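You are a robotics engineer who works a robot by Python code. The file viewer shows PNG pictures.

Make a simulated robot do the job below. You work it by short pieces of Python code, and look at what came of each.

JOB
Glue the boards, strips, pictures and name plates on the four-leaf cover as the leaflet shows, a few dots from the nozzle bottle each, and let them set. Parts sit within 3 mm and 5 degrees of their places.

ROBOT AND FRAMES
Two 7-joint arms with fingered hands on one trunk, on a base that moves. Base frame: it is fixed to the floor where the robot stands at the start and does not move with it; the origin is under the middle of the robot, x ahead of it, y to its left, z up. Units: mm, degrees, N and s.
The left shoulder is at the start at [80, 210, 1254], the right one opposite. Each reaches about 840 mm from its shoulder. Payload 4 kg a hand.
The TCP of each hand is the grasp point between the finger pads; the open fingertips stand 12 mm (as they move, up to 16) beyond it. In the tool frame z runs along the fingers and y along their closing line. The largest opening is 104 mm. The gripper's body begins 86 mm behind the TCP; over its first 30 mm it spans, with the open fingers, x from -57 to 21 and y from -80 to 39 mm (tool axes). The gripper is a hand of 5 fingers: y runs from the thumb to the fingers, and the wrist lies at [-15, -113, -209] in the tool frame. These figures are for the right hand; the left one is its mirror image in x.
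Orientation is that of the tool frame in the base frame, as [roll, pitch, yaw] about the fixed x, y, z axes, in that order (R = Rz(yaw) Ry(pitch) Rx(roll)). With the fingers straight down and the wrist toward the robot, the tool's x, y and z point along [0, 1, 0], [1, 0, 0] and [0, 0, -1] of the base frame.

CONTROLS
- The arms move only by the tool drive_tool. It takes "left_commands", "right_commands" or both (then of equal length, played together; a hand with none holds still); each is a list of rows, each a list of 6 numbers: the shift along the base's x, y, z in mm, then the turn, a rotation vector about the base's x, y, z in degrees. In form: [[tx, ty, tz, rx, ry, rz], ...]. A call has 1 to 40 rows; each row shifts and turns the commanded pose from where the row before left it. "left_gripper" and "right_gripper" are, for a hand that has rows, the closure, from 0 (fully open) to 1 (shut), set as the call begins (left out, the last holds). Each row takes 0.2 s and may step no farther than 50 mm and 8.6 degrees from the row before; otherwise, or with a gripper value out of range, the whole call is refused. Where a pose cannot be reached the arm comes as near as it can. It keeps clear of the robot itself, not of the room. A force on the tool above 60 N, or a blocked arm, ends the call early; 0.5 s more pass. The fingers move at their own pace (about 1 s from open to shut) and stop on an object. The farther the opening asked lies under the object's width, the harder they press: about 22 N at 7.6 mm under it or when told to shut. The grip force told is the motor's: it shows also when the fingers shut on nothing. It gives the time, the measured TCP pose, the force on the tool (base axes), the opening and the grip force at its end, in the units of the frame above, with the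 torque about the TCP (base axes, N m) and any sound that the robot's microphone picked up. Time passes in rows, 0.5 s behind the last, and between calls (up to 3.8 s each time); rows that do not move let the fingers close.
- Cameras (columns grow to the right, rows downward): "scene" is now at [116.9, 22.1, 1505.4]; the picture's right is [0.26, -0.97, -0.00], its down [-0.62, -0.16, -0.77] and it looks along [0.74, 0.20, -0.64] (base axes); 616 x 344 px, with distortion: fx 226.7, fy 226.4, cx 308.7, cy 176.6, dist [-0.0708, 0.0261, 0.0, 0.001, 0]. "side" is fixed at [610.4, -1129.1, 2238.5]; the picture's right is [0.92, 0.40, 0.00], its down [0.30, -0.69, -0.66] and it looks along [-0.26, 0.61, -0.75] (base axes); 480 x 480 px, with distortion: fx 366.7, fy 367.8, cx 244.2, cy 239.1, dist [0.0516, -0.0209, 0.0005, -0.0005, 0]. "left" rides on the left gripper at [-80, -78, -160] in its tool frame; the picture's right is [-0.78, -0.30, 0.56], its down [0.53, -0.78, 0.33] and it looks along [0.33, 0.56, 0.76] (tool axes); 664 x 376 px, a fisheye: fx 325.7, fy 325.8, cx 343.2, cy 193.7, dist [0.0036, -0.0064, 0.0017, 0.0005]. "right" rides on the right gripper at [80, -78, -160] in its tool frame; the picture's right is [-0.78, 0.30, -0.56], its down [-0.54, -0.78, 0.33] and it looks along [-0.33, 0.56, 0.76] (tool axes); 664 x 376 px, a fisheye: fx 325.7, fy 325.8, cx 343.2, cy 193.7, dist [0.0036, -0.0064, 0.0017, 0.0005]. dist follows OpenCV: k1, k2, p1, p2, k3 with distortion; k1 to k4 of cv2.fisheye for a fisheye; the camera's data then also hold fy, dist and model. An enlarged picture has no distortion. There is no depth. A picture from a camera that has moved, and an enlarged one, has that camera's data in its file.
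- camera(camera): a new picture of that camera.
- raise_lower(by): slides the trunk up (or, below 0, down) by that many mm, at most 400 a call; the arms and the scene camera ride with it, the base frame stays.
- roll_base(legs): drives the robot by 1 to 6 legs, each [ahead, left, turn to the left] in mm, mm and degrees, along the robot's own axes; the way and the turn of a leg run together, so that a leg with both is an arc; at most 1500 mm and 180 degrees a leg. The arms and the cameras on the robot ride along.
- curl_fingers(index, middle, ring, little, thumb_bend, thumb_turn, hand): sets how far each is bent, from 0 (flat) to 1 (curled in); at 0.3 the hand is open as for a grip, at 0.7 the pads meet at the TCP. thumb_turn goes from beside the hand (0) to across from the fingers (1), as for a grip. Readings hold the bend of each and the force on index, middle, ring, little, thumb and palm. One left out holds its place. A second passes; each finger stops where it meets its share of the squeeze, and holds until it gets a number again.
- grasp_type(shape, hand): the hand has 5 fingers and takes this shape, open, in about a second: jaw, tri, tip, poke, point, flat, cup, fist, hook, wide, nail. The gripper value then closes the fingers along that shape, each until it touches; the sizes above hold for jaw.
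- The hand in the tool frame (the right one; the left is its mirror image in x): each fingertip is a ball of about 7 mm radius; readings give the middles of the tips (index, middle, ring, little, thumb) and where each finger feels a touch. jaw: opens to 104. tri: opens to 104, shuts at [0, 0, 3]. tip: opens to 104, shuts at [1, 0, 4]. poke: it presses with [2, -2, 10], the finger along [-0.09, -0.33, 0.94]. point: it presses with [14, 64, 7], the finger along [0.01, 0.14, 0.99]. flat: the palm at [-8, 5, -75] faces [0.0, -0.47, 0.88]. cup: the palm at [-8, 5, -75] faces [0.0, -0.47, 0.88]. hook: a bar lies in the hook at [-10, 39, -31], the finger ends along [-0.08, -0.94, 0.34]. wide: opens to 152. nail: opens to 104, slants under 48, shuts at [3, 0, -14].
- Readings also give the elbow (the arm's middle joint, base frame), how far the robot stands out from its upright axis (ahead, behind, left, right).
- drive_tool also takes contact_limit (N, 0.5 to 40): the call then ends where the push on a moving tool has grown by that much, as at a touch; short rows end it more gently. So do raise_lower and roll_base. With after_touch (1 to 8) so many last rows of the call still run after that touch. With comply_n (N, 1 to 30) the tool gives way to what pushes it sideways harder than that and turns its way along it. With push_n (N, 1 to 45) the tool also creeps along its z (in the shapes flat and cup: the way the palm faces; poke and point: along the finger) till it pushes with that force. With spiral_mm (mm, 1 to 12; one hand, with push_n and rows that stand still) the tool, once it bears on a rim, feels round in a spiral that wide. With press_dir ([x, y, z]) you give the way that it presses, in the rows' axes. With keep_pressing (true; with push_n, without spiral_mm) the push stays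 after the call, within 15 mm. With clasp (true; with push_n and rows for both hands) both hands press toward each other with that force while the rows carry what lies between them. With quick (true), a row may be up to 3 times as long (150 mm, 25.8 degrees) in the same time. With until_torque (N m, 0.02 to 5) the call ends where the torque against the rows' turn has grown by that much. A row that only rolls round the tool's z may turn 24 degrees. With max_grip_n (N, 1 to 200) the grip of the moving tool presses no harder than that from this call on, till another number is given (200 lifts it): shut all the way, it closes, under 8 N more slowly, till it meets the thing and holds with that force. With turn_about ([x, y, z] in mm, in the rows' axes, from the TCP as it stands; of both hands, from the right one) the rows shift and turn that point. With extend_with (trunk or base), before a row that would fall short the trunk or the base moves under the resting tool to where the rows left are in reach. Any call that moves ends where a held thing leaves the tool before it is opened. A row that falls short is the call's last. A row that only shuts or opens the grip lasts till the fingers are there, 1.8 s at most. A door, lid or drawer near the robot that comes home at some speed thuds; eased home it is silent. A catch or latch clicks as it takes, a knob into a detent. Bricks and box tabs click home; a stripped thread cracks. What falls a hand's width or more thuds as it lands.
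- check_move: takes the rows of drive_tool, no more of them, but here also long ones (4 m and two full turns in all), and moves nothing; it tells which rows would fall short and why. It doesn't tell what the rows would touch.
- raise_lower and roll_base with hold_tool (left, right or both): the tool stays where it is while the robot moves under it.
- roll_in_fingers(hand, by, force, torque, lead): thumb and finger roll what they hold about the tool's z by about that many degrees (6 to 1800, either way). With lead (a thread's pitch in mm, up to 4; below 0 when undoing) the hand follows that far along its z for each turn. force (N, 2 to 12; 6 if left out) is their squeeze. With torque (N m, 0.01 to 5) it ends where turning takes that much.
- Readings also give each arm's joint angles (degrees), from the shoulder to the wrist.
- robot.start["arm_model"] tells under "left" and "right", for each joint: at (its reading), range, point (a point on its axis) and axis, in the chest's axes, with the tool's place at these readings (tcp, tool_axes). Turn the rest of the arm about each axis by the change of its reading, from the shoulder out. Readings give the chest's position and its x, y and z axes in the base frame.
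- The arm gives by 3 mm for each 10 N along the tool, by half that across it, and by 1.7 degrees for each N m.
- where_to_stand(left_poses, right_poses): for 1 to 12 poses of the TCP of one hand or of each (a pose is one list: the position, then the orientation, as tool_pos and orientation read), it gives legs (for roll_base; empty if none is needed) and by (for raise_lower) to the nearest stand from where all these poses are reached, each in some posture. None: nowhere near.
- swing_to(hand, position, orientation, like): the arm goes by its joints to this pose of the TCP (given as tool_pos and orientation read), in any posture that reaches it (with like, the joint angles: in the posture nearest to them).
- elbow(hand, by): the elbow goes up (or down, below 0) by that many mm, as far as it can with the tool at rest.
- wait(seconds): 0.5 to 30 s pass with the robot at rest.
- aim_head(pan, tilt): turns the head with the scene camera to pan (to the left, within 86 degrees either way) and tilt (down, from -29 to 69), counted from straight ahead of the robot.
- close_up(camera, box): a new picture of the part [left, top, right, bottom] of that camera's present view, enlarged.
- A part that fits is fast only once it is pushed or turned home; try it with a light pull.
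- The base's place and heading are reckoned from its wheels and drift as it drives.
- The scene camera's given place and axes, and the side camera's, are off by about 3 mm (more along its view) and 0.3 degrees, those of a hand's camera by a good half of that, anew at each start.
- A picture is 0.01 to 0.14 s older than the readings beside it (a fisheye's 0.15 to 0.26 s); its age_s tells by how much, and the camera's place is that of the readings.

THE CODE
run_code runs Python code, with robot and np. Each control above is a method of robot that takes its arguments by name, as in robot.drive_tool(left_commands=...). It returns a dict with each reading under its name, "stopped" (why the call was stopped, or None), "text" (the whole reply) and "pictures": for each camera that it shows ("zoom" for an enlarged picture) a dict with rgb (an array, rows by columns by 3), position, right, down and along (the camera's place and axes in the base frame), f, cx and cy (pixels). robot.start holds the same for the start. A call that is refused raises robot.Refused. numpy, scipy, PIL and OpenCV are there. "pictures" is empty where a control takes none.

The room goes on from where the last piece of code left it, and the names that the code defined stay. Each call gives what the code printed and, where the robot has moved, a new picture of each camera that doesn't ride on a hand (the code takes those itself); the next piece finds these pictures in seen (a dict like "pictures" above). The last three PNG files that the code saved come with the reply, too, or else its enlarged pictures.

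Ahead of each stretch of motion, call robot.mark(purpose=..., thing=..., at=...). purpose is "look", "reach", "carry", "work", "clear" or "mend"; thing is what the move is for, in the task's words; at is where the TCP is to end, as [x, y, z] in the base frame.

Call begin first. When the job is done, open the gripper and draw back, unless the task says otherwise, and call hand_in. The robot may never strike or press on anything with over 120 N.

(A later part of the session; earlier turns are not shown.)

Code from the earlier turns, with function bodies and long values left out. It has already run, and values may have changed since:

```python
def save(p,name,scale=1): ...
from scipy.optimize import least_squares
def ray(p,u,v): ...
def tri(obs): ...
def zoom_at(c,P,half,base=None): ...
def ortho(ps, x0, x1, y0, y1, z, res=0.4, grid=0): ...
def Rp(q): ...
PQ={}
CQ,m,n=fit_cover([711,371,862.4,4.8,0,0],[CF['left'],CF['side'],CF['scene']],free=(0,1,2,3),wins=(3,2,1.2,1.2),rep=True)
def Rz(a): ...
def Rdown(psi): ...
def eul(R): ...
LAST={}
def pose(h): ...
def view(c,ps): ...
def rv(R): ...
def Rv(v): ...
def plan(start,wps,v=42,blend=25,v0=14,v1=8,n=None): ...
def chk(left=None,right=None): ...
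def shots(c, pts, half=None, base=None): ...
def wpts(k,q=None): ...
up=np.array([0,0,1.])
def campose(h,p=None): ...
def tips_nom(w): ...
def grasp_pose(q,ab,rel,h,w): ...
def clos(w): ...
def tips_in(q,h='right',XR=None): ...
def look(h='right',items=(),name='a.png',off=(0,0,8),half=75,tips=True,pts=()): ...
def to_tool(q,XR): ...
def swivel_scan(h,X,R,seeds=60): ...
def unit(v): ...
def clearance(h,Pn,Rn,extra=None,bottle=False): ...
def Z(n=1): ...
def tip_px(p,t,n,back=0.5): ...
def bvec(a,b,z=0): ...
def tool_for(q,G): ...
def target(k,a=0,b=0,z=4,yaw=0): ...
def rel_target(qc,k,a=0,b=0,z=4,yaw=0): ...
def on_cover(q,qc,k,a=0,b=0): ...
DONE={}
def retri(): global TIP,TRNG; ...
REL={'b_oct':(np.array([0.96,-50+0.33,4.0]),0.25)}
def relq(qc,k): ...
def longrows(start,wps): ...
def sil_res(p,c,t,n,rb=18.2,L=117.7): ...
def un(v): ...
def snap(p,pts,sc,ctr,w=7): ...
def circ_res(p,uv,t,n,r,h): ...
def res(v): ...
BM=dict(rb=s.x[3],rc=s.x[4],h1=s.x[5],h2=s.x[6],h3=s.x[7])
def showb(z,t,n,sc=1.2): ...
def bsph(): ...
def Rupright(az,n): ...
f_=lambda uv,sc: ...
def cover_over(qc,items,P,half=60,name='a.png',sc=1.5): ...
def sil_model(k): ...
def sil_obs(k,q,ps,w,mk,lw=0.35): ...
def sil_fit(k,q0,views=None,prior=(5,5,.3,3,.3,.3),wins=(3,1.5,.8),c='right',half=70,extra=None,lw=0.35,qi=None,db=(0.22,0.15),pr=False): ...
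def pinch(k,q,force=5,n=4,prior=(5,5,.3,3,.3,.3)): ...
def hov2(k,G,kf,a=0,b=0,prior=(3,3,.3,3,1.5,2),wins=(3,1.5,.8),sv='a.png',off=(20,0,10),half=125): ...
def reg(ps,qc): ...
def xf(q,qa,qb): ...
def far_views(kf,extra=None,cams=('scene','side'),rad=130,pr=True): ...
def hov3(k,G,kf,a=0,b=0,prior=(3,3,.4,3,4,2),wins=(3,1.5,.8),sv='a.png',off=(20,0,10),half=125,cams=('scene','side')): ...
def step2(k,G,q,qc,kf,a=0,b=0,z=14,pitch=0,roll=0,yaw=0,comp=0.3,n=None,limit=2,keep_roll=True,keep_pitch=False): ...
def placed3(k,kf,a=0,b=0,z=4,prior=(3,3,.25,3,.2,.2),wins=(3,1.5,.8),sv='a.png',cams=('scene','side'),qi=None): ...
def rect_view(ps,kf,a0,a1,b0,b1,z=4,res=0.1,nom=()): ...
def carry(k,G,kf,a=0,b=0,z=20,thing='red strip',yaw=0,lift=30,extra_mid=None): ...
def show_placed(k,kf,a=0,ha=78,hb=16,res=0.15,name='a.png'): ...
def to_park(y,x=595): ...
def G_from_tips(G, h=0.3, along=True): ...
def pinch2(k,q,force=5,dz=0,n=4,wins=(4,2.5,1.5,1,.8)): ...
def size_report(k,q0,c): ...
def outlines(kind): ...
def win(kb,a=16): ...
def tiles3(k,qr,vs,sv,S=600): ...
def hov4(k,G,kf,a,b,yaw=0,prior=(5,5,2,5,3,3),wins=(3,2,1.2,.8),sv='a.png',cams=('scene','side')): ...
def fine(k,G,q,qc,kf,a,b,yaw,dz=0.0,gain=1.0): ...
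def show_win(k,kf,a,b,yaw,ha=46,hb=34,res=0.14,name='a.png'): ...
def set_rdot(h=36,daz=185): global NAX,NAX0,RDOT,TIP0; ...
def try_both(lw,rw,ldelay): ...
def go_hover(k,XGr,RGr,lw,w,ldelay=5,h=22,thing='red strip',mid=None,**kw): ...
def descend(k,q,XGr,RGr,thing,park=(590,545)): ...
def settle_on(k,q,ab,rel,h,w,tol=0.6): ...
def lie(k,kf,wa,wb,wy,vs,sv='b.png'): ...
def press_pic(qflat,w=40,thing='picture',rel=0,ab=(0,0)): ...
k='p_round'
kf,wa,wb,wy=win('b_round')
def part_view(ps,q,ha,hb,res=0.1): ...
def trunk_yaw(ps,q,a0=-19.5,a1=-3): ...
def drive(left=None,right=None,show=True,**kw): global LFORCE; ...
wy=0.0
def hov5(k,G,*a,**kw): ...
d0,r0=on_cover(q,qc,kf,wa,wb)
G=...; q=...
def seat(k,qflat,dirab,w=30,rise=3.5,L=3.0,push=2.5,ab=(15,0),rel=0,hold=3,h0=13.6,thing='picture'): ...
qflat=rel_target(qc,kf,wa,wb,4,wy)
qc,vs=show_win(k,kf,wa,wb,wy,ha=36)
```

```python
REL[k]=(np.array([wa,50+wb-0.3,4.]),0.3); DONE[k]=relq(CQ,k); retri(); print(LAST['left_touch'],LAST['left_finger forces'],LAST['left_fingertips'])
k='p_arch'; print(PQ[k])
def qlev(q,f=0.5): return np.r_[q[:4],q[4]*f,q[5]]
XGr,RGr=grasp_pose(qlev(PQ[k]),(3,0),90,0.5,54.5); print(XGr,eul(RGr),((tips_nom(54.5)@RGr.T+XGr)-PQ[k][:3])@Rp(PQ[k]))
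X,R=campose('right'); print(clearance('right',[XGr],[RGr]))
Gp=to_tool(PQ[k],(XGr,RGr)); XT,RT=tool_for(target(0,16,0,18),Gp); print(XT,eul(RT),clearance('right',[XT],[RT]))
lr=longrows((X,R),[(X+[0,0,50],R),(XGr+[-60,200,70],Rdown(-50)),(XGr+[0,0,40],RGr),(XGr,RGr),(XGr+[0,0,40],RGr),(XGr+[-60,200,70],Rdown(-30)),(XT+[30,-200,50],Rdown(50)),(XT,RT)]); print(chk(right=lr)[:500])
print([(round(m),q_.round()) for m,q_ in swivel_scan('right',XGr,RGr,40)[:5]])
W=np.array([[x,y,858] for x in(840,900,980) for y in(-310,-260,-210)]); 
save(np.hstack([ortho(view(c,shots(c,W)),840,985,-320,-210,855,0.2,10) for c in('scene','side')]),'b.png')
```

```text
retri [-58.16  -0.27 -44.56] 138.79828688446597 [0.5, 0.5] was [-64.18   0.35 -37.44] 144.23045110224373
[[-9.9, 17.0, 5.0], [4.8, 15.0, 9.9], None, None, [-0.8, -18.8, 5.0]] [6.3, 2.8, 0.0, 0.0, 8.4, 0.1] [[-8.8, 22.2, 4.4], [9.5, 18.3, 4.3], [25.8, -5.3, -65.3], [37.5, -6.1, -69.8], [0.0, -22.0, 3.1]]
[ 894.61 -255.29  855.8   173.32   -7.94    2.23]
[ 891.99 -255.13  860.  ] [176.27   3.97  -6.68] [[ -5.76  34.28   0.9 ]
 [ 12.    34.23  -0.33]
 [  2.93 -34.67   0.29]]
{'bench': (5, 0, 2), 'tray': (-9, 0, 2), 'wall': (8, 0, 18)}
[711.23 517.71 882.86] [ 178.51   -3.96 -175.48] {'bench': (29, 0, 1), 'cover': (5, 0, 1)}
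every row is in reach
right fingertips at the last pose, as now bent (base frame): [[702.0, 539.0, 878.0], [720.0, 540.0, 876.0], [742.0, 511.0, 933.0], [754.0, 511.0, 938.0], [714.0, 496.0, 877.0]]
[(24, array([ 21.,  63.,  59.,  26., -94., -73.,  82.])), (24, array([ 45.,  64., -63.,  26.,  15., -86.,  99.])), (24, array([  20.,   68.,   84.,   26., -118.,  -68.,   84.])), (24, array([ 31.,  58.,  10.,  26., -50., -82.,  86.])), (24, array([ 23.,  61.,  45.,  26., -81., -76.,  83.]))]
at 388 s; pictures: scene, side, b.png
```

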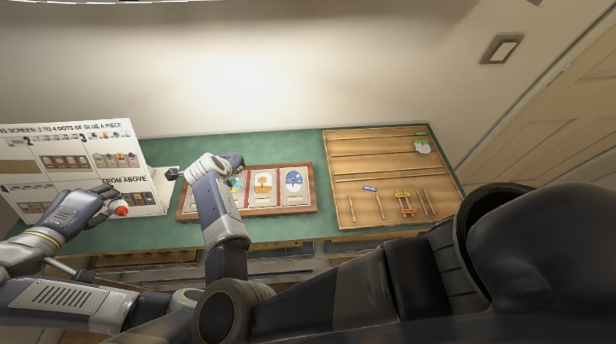

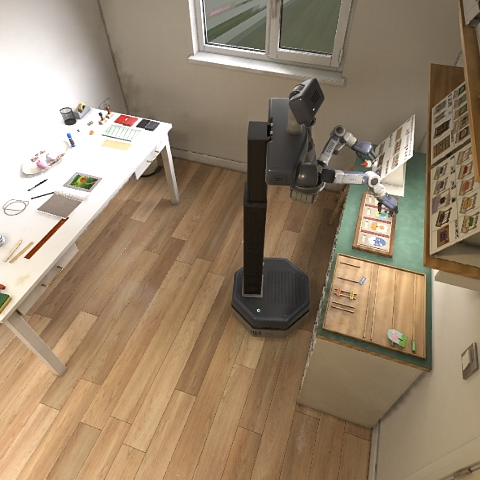

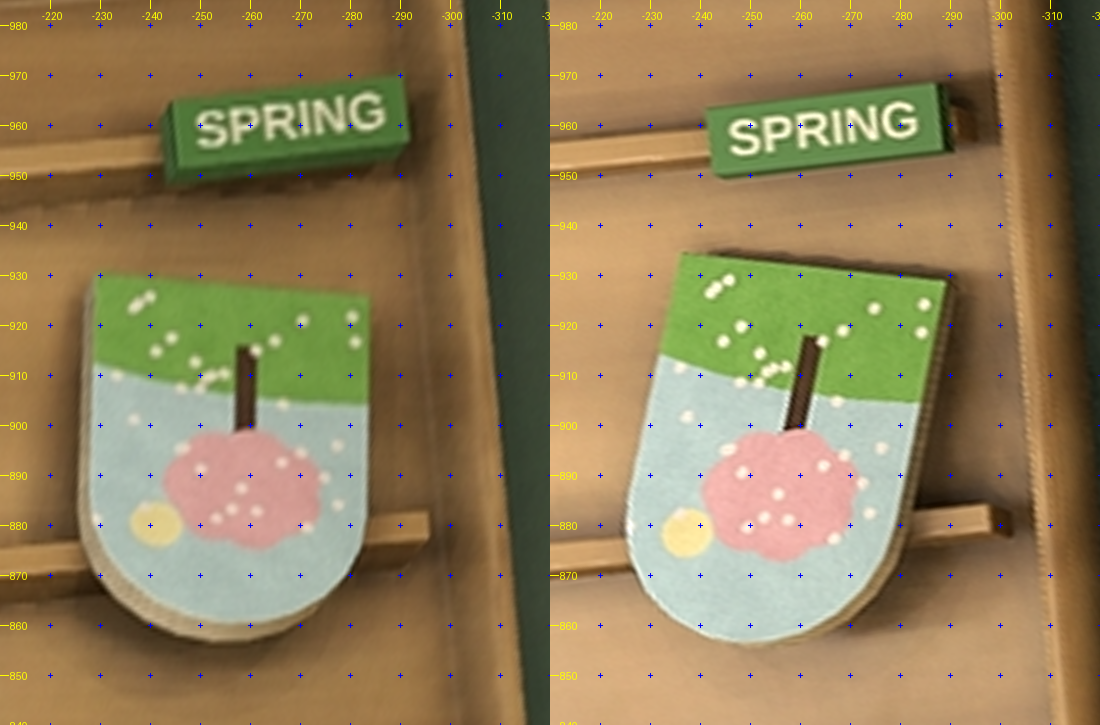

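```python
X,R=campose('left'); TIP=np.array([-58.16,-0.27,-44.56]); TRNG=138.8; NAX=unit(TIP-np.array([0,-0.8,4.5])); t=X+R@TIP; n=R@NAX; print(NAX,np.degrees(np.arctan2(-NAX[2],-NAX[0])),np.linalg.norm(TIP-[0,-0.8,4.5]))
zl=view('left',zoom_at('left',t-35*n,100))[0]; zs=view('scene',zoom_at('scene',t-55*n,45))[0]; zd=view('side',zoom_at('side',t-60*n,26))[0]
save(showb(zl,t,n,1.4),'a.png'); save(showb(zs,t,n,1.6),'b.png'); save(showb(zd,t,n,1.4),'c.png')
```

```text
[-0.76  0.01 -0.64] 40.14880559411807 76.09040741118423
at 388 s; pictures: a.png, b.png, c.png
```

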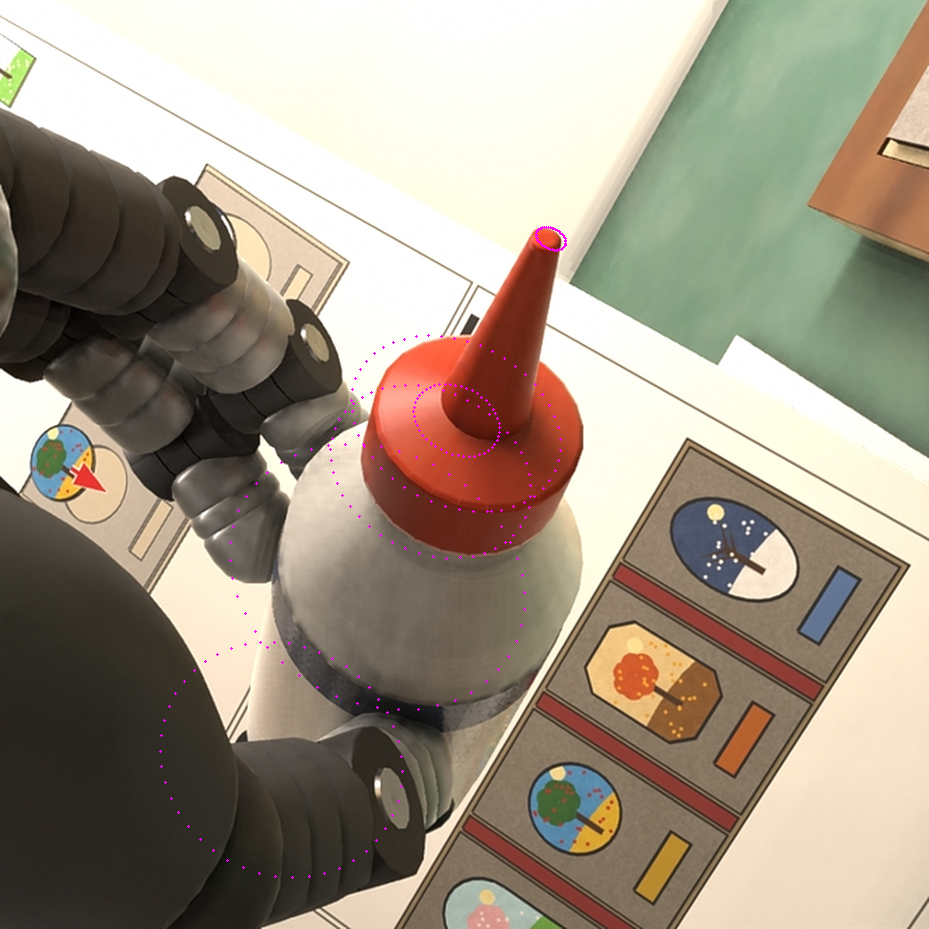

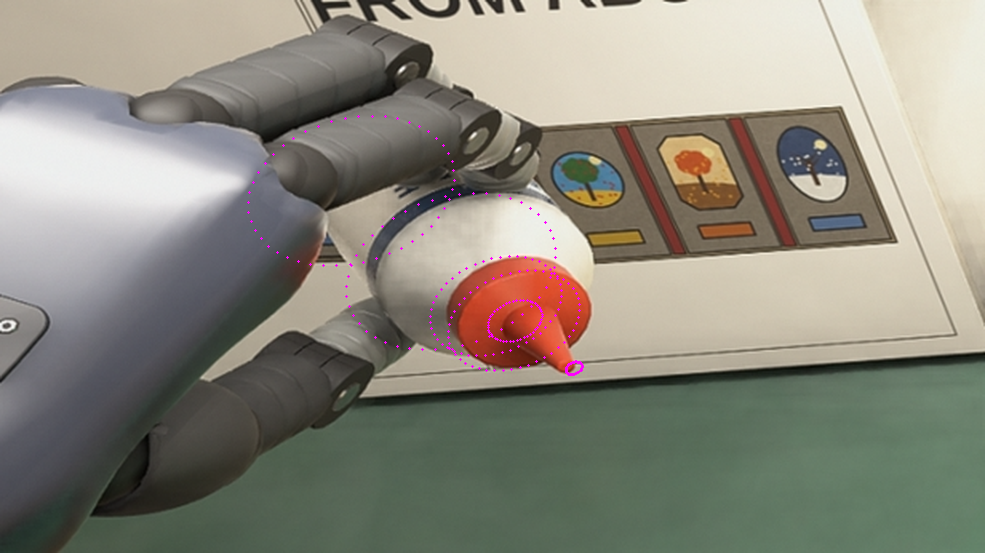

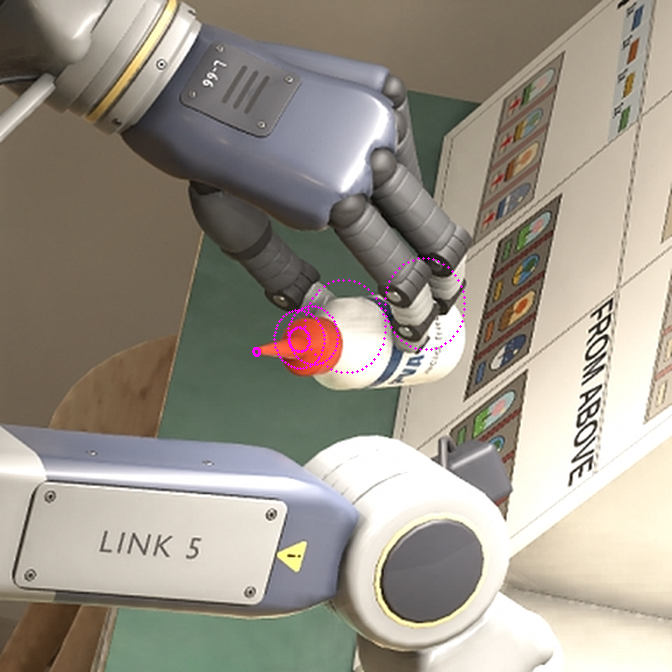

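```python
ct=snap(zl,[(455,337),(405,352),(375,395),(385,455),(440,497),(505,508),(558,485),(582,435),(565,385)],1.4,(478,423))
cb=snap(zl,[(362,460),(385,515),(440,550),(500,551),(548,522)],1.4,(462,470))
sh_=snap(zl,[(279,560),(290,620),(335,675),(400,702),(470,702),(530,672),(572,615),(580,560)],1.4,(428,560))
s_sh=snap(zs,[(378,275),(385,245),(410,215),(450,197)],1.6,(485,275)); s_ct=snap(zs,[(530,264),(580,283),(591,312),(510,366)],1.6,(526,314))
tips_=[(zl,f_((547,238),1.4)),(zs,f_((570,369),1.6)),(zd,f_((256,352),1.4))]; side_sil=np.repeat(f_([(465,345),(452,373),(420,383),(385,388)],1.4),3,0)
n_=R@unit([-.68,0,-.73]); e1=unit(np.cross(n_,up)); e2=np.cross(n_,e1); t_=t.copy()
def un(v): return t_+v[:3],unit(n_+e1*v[3]/100+e2*v[4]/100)
def res(v):
    t,n=un(v); rs=[np.cross(t-ray(p,*uv)[0],ray(p,*uv)[1])*w for (p,uv),w in zip(tips_,(4,1,.7))]
    return np.r_[np.concatenate(rs),circ_res(zl,ct,t,n,BM['rc'],BM['h1'])*3,circ_res(zl,cb,t,n,BM['rc'],BM['h2'])*3,circ_res(zl,sh_,t,n,19.3,v[5])*2,circ_res(zs,s_sh,t,n,19.3,v[5]),circ_res(zs,s_ct,t,n,BM['rc'],BM['h1']),sil_res(zd,side_sil,t,n,18.6)*.7,(v[5]-62.5)/1.5]
s=least_squares(res,[0,0,0,0,0,62.5],loss='soft_l1',jac=lambda v:np.stack([(res(v+.05*e)-res(v-.05*e))/.1 for e in np.eye(6)],1)); t,n=un(s.x); TIPN=(t-X)@R; NAXN=n@R
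print(s.x,s.cost,TIPN,NAXN,'theta',np.degrees(np.arctan2(-NAXN[2],-NAXN[0])))
for nm,c in zip(('index','middle','thumb'),np.array(LAST['left_fingertips'])[[0,1,4]]):
    d=c-TIPN; h=-(d@NAXN); rr_=d+h*NAXN; print(nm,'along %.1f radius %.1f'%(h,np.linalg.norm(rr_)),'push dir',-unit(rr_))
save(showb(zl,t,n,1.4),'a.png'); save(showb(zs,t,n,1.6),'b.png'); save(showb(zd,t,n,1.4),'c.png')
```

```text
[ 0.96  0.77  0.16 -1.07 -0.62 63.18] 14.969466242612162 [-57.23   0.3  -43.99] [-0.68  0.01 -0.73] theta 47.046686801493145
index along 68.1 radius 22.9 push dir [-0.09 -0.99  0.06]
middle along 80.6 radius 24.8 push dir [-0.48 -0.77  0.43]
thumb along 73.7 radius 23.5 push dir [-0.3   0.91  0.29]
at 388 s; pictures: a.png, b.png, c.png
```

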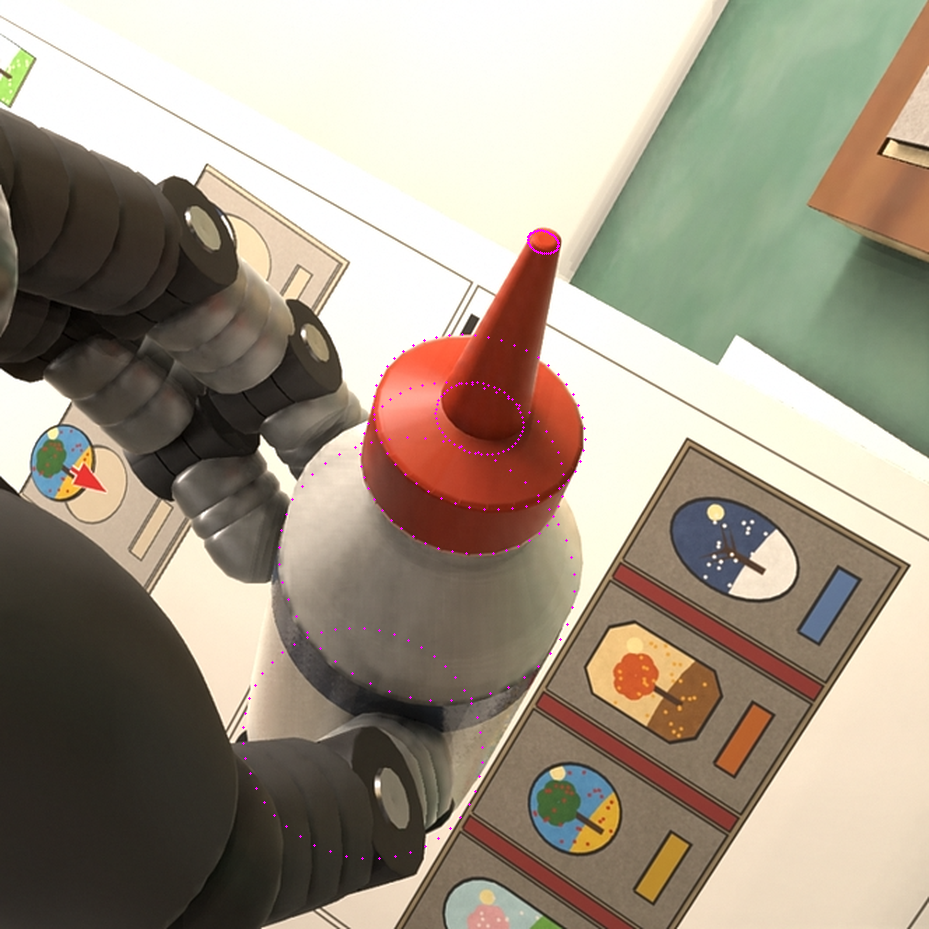

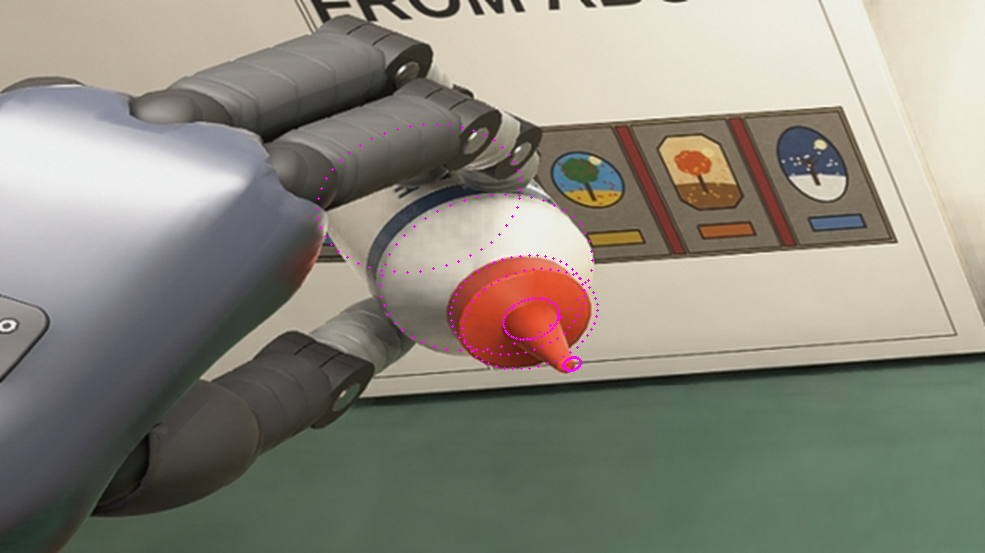

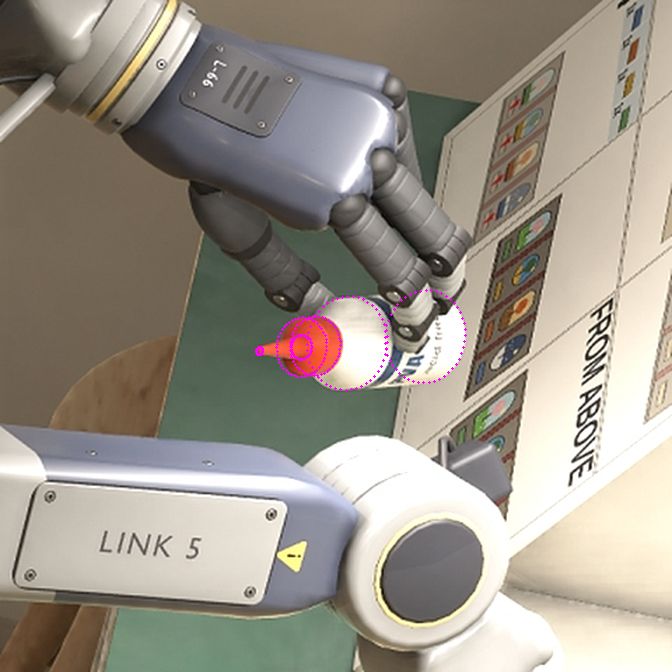

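```python
th_=np.radians(49.5); NAX=unit([-np.cos(th_),0.01,-np.sin(th_)]); mid_=TIPN-NAXN*73+np.array([-.73,0,.68])*1.2; TIP=mid_+NAX*73
X,R=campose('left'); a=R@NAX; ax=np.cross(a,up); Ru=Rv(unit(ax)*np.degrees(np.arccos(a[2])))@R; print('turn',np.degrees(np.arccos(a[2])),'az',np.degrees(np.arctan2(Ru[1,2],Ru[0,2])))
BZ=842.0; STAND=np.array([562,605,BZ]); XS=STAND+[0,0,117.7]-Ru@TIP
base=np.array([np.r_[TIP-NAX*117.7+18.5*unit(np.cross(NAX,[0,np.cos(a),np.sin(a)])),0] for a in np.linspace(0,6.28,12)])
dr=rv(Ru@R.T); wps=[(X*.25+XS*.75+[0,0,14],Rv(dr*.8)@R),(XS+[0,0,10],Ru),(XS+[0,0,5],Ru)]
rows,P_,R_=plan((X,R),wps,v=46,blend=12,v0=22,v1=12); print(len(rows),np.linalg.norm(rows[:,3:],axis=1).round(1),np.linalg.norm(rows[:,:3],axis=1).round(0))
print(clearance('left',P_,R_,np.vstack([bsph(),base]))); rr_=np.array([[0,0,4,0,0,0],[0,0,7,0,0,0],[0,0,7,0,0,0]]); print(chk(rows,rr_)[:300])
print('min heights',[round(min((P+Rr@b[:3])[2]-b[3] for b in np.vstack([bsph(),base]))-BZ) for P,Rr in zip(P_,R_)]); print((STAND-[704,366,0])@Rz(4.75))
```

```text
turn 68.6909453427488 az -95.19469601834301
10 [5.4 7.9 8.3 8.3 8.3 8.3 8.1 6.6 4.9 2.5] [ 7. 11. 11. 11. 11. 11. 11. 15. 11. 11.]
{'bench': (3, 10, 24), 'cover': (24, 10, 24), 'leaflet': (15, 10, 4)}
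every row is in reach
left fingertips at the last pose, as now bent (base frame): [[587.0, 607.0, 896.0], [584.0, 620.0, 885.0], [567.0, 680.0, 926.0], [567.0, 692.0, 923.0], [544.0, 618.0, 891.0]]
right fingertips at the last pose, as now bent (base frame): [[754.0, 430.0, 891.0], [756.0, 412.0, 89
min heights [109, 99, 86, 74, 62, 52, 43, 35, 23, 13, 3]
[-121.72  249.94  842.  ]
at 388 s; pictures: scene, side
```

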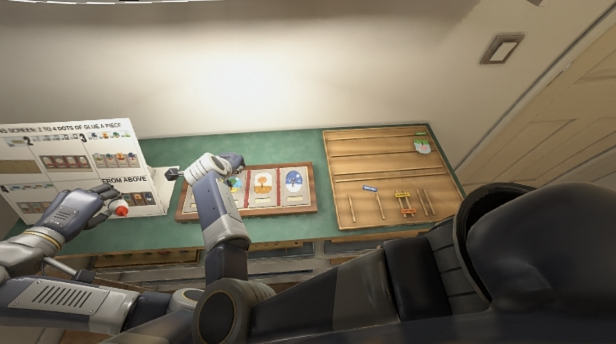

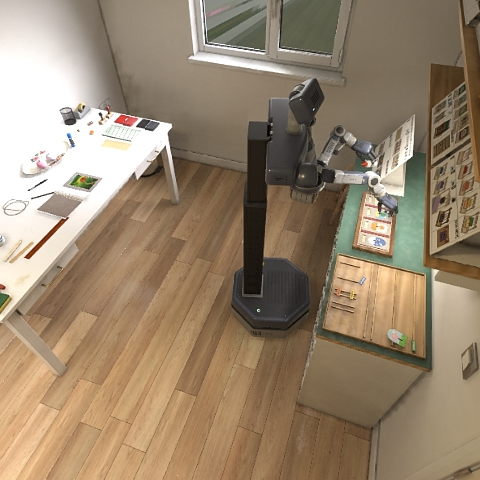

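```python
Ru=Rz(35)@Ru; STAND=np.array([560,598,BZ]); XS=STAND+[0,0,117.7]-Ru@TIP
dr=rv(Ru@R.T); wps=[(X*.25+XS*.75+[0,0,14],Rv(dr*.8)@R),(XS+[0,0,11],Ru),(XS+[0,0,6],Ru)]
rows,P_,R_=plan((X,R),wps,v=46,blend=12,v0=24,v1=14); cl=clearance('left',P_,R_,np.vstack([bsph(),base])); c=chk(rows,rr_); print(len(rows),np.linalg.norm(dr),cl,c[:25])
assert c.startswith('every') and cl.get('leaflet',(30,))[0]>12
robot.mark(purpose='mend',thing='nozzle bottle',at=[float(v) for v in XS])
r=drive(rows,rr_,left_gripper=1.0,max_grip_n=6.5); print(r['left_fingertips'])
r=drive(left=np.tile([0,0,-2.0,0,0,0],(6,1)),contact_limit=1.5); print(r['left_fingertips'])
X,R=campose('left'); t=X+R@TIP; n=R@NAX
zl=view('left',zoom_at('left',t-35*n,100))[0]; zs=view('scene',zoom_at('scene',t-55*n,36))[0]; zd=view('side',zoom_at('side',t-60*n,26))[0]
save(showb(zl,t,n,1.4),'a.png'); save(showb(zs,t,n,1.6),'b.png'); save(showb(zd,t,n,1.4),'c.png'); print(t)
```

```text
11 76.10669859657715 {'bench': (4, 11, 24), 'cover': (21, 11, 24)} every row is in reach
lef
t=391.3 stop=None
 l [556.9, 609.4, 894.9] [179.4, 40.6, 118.6] F[0.0, 0.6, -0.6] w=26.3 gf=6.0 ff=[4.6, 1.1, 0.0, 0.0, 5.0, 0.1] q=[-10, 23, 69, 92, 32, -98, -30]
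 r [732.8, 419.3, 894.1] [177.9, 0.3, 94.7] F[0.0, 0.7, 0.5] w=30.7 gf=0.0 ff=[0.1, 0.0, 0.1, 0.1, 0.1, 0.0] q=[-74, 67, 88, 64, -88, -47, 33]
 left_touch: [[-9.1, 17.5, 3.7], [5.4, 14.8, 9.0], -, -, [-1.8, -18.2, 5.0]] | left joints allow a turn about the tool's z of: [150.0, -110.0] | right joints allow a turn about the tool's z of: [60.0, -140.0]
[[-8.9, 22.6, 4.3], [9.5, 18.3, 4.3], [25.8, -5.3, -65.3], [37.5, -6.1, -69.8], [-0.1, -22.1, 3.3]]
t=393.0 stop=stopped in row 6 (left hand): the force on the tool changed by as much as was asked; the commanded pose now lies on the row's line, as far along as the tool got
 l [557.8, 609.4, 885.8] [179.6, 40.6, 118.7] F[0.4, -0.1, -0.7] w=27.6 gf=7.1 ff=[3.9, 1.6, 0.0, 0.1, 5.0, 0.0] q=[-10, 22, 69, 91, 33, -97, -30]
 r [733.0, 419.3, 893.9] [177.9, 0.3, 94.7] F[0.2, 0.2, -1.1] w=30.7 gf=0.1 ff=[0.0, 0.0, 0.1, 0.1, 0.0, 0.1] q=[-74, 67, 88, 64, -88, -47, 33]
 left_touch: [[-9.4, 16.0, 3.9], [4.4, 13.7, 9.5], -, -, [-1.4, -18.5, 5.6]] | left joints allow a turn about the tool's z of: [150.0, -110.0] | stopped in row 6 (left hand): the force on the tool changed by as much as was asked; the commanded pose now lies on the row's line, as far along as the tool got
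[[-8.5, 20.5, 3.7], [8.9, 17.2, 3.2], [25.8, -5.3, -65.3], [37.5, -6.1, -69.8], [-0.1, -22.1, 3.3]]
[561.05 598.74 956.16]
at 393 s; pictures: scene, side, a.png, b.png, c.png
```

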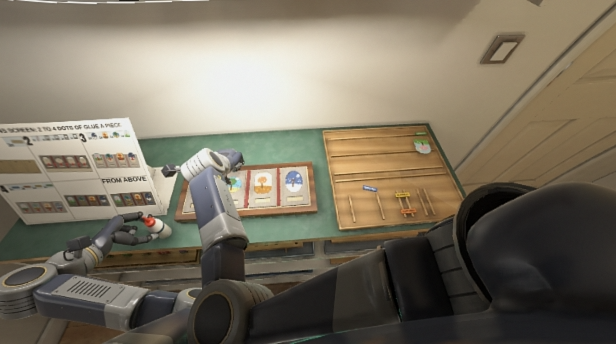

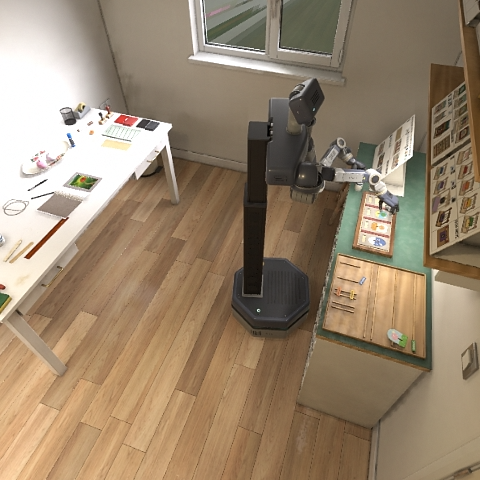

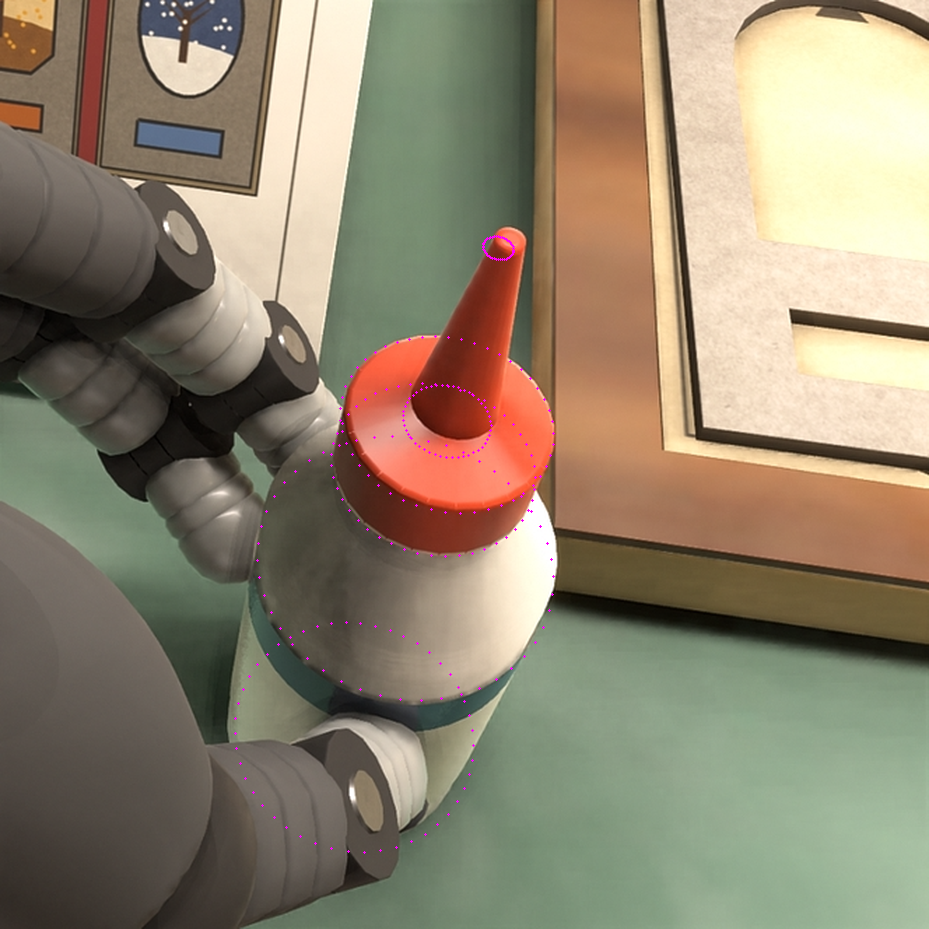

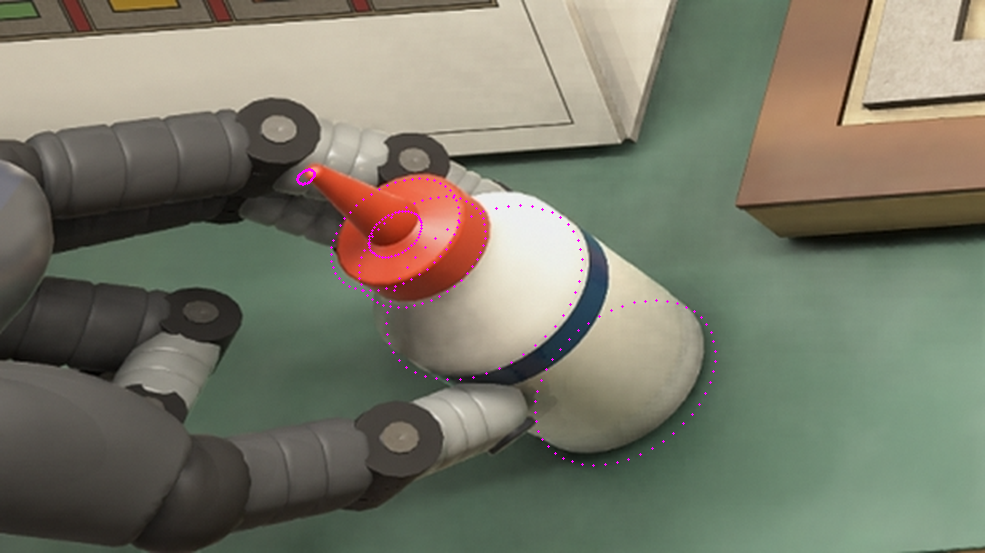

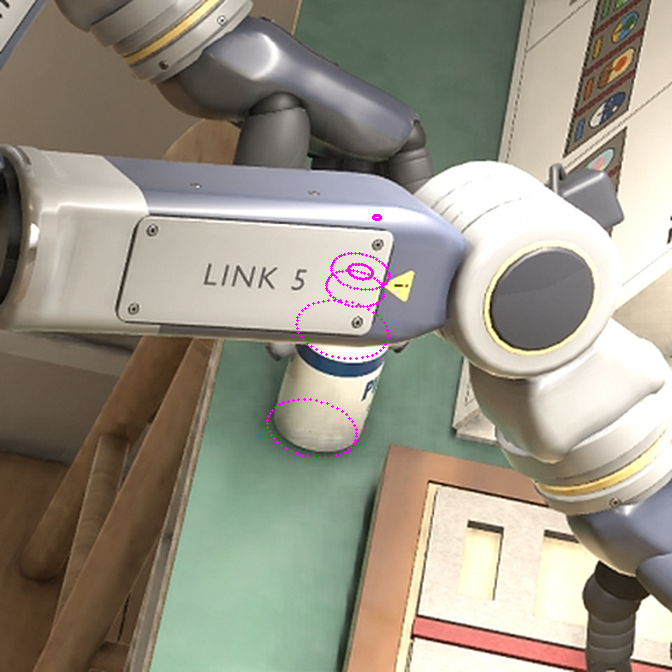

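```python
r=drive(left=np.vstack([[0,0,-0.5,0,0,0],Z(3)]),left_gripper=clos(54))
X,R=campose('left'); t=X+R@TIP; n=up
zl=view('left',zoom_at('left',t-35*n,100))[0]; zs=view('scene',zoom_at('scene',t-55*n,36))[0]
save(showb(zl,t,n,1.4),'a.png'); save(showb(zs,t,n,1.6),'b.png'); print(t)
```

```text
t=395.0 stop=None
 l [557.3, 609.6, 886.1] [179.4, 40.6, 118.6] F[-0.1, -0.3, -0.2] w=54.0 gf=0.1 ff=[0.1, 0.0, 0.0, 0.0, 0.0, 0.0] q=[-10, 22, 69, 91, 33, -97, -30]
 r [732.8, 419.2, 894.1] [177.9, 0.3, 94.7] F[-0.3, -0.9, -0.4] w=30.7 gf=0.1 ff=[0.0, 0.0, 0.0, 0.0, 0.1, 0.1] q=[-74, 67, 88, 64, -88, -47, 33]
 left_mean force: [-0.19, -0.19, -0.14] | right_mean force: [-0.18, -0.1, 0.06] | left joints allow a turn about the tool's z of: [150.0, -110.0]
[561.36 598.09 957.07]
at 395 s; pictures: scene, side, a.png, b.png
```

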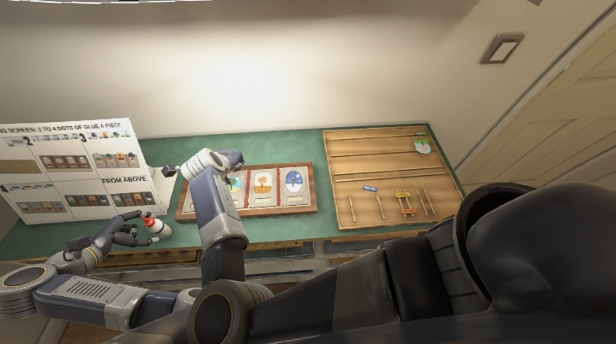

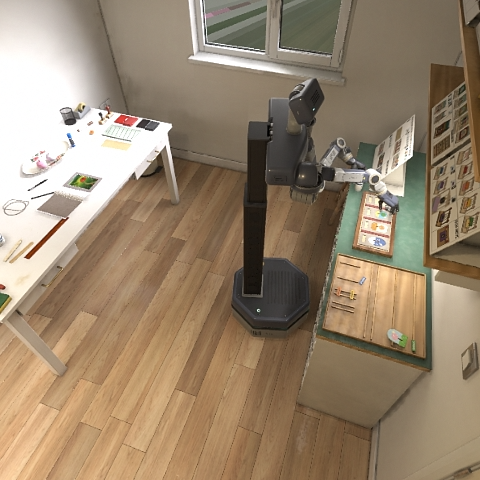

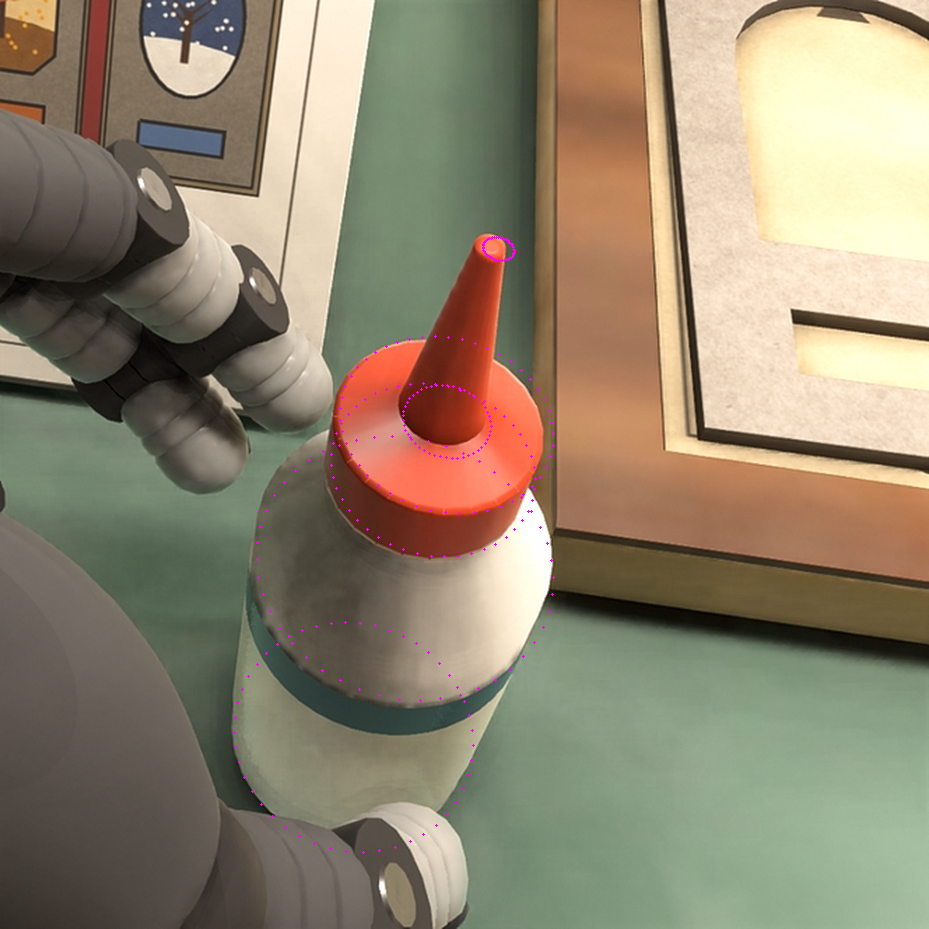

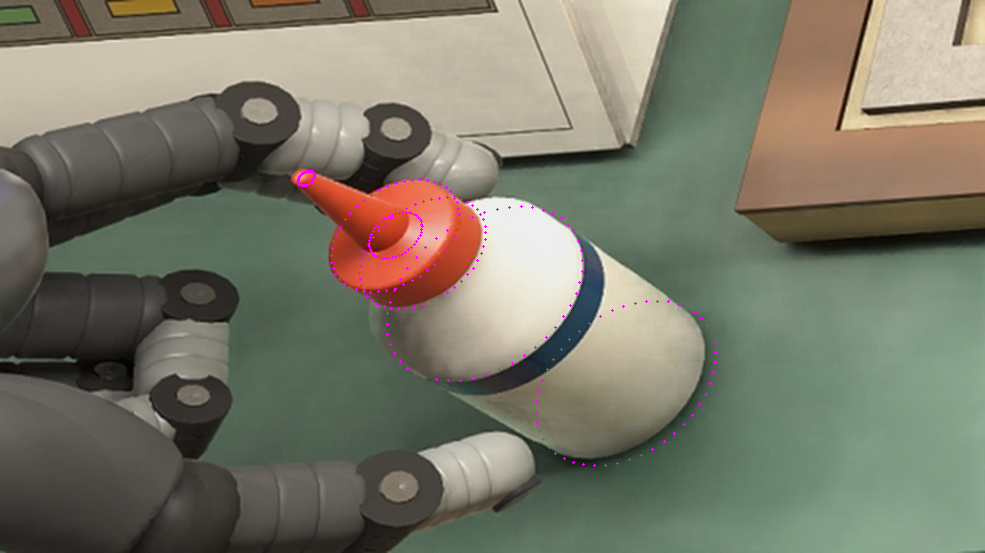

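```python
import inspect
P=np.array([561,598.5,900.])
zl2=view('left',zoom_at('left',P,130))[0]; zs2=view('scene',zoom_at('scene',P,45))[0]; zd2=view('side',zoom_at('side',P,25))[0]
save(zl2['rgb'],'a.png',1.4); save(zs2['rgb'],'b.png',1.6); save(zd2['rgb'],'c.png',1.4)
print(pose('left'), zl2['rgb'].shape, zs2['rgb'].shape, zd2['rgb'].shape)
```

```text
(array([557.3, 609.6, 886.1]), array([[-0.36,  0.87,  0.32],
       [ 0.67,  0.48, -0.57],
       [-0.65,  0.01, -0.76]])) (664, 664, 3) (346, 616, 3) (480, 480, 3)
at 395 s; pictures: a.png, b.png, c.png
```

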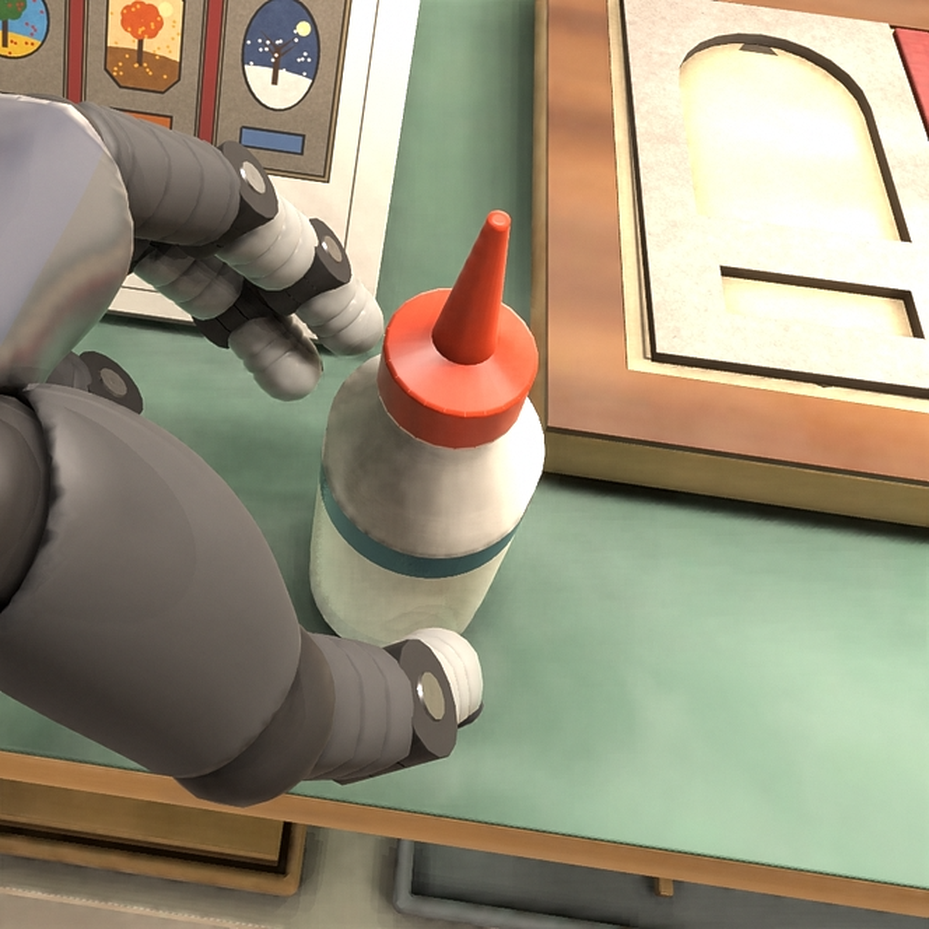

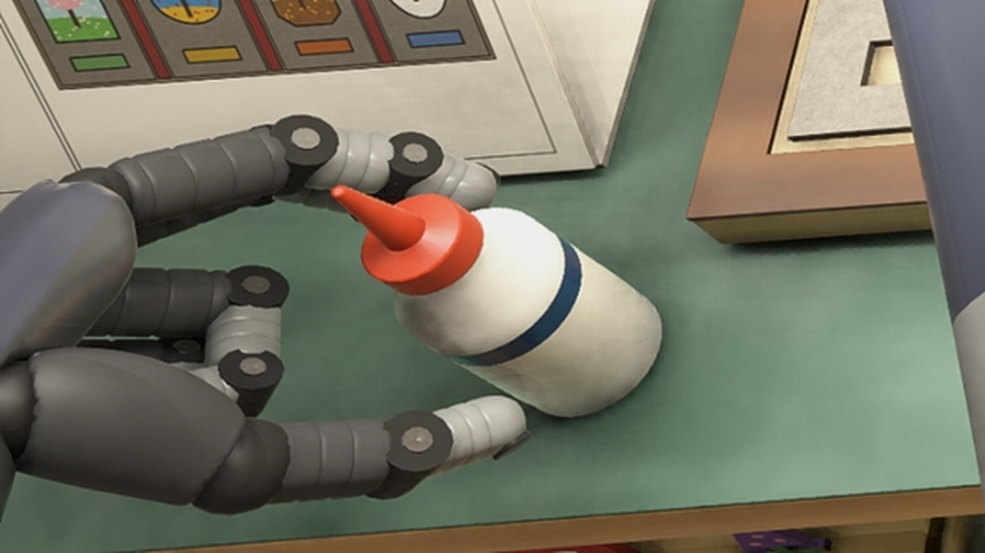

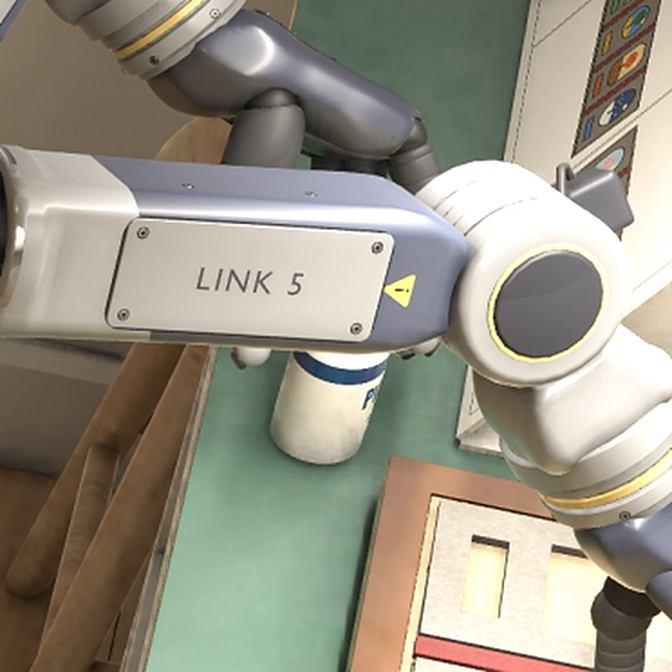

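```python
Pt,e=tri([(zl2,*f_((498,218),1.4)),(zs2,*f_((337,191),1.6))]); print(Pt,e)
obs=[(p,*tip_px(p,Pt,np.array([0,0,1.]))) for p in (zl2,zs2)]; Pt2,e=tri(obs); print(Pt2,e)
up=np.array([0,0,1.])
save(showb(zl2,Pt2,up,1.4),'a.png',1); save(showb(zs2,Pt2,up,1.6),'b.png',1); save(showb(zd2,Pt2,up,1.4),'c.png',1)
```

```text
[561.36 599.24 957.6 ] [0.2, 0.2]
[560.68 599.28 957.68] [0.3, 0.3]
at 395 s; pictures: a.png, b.png, c.png
```

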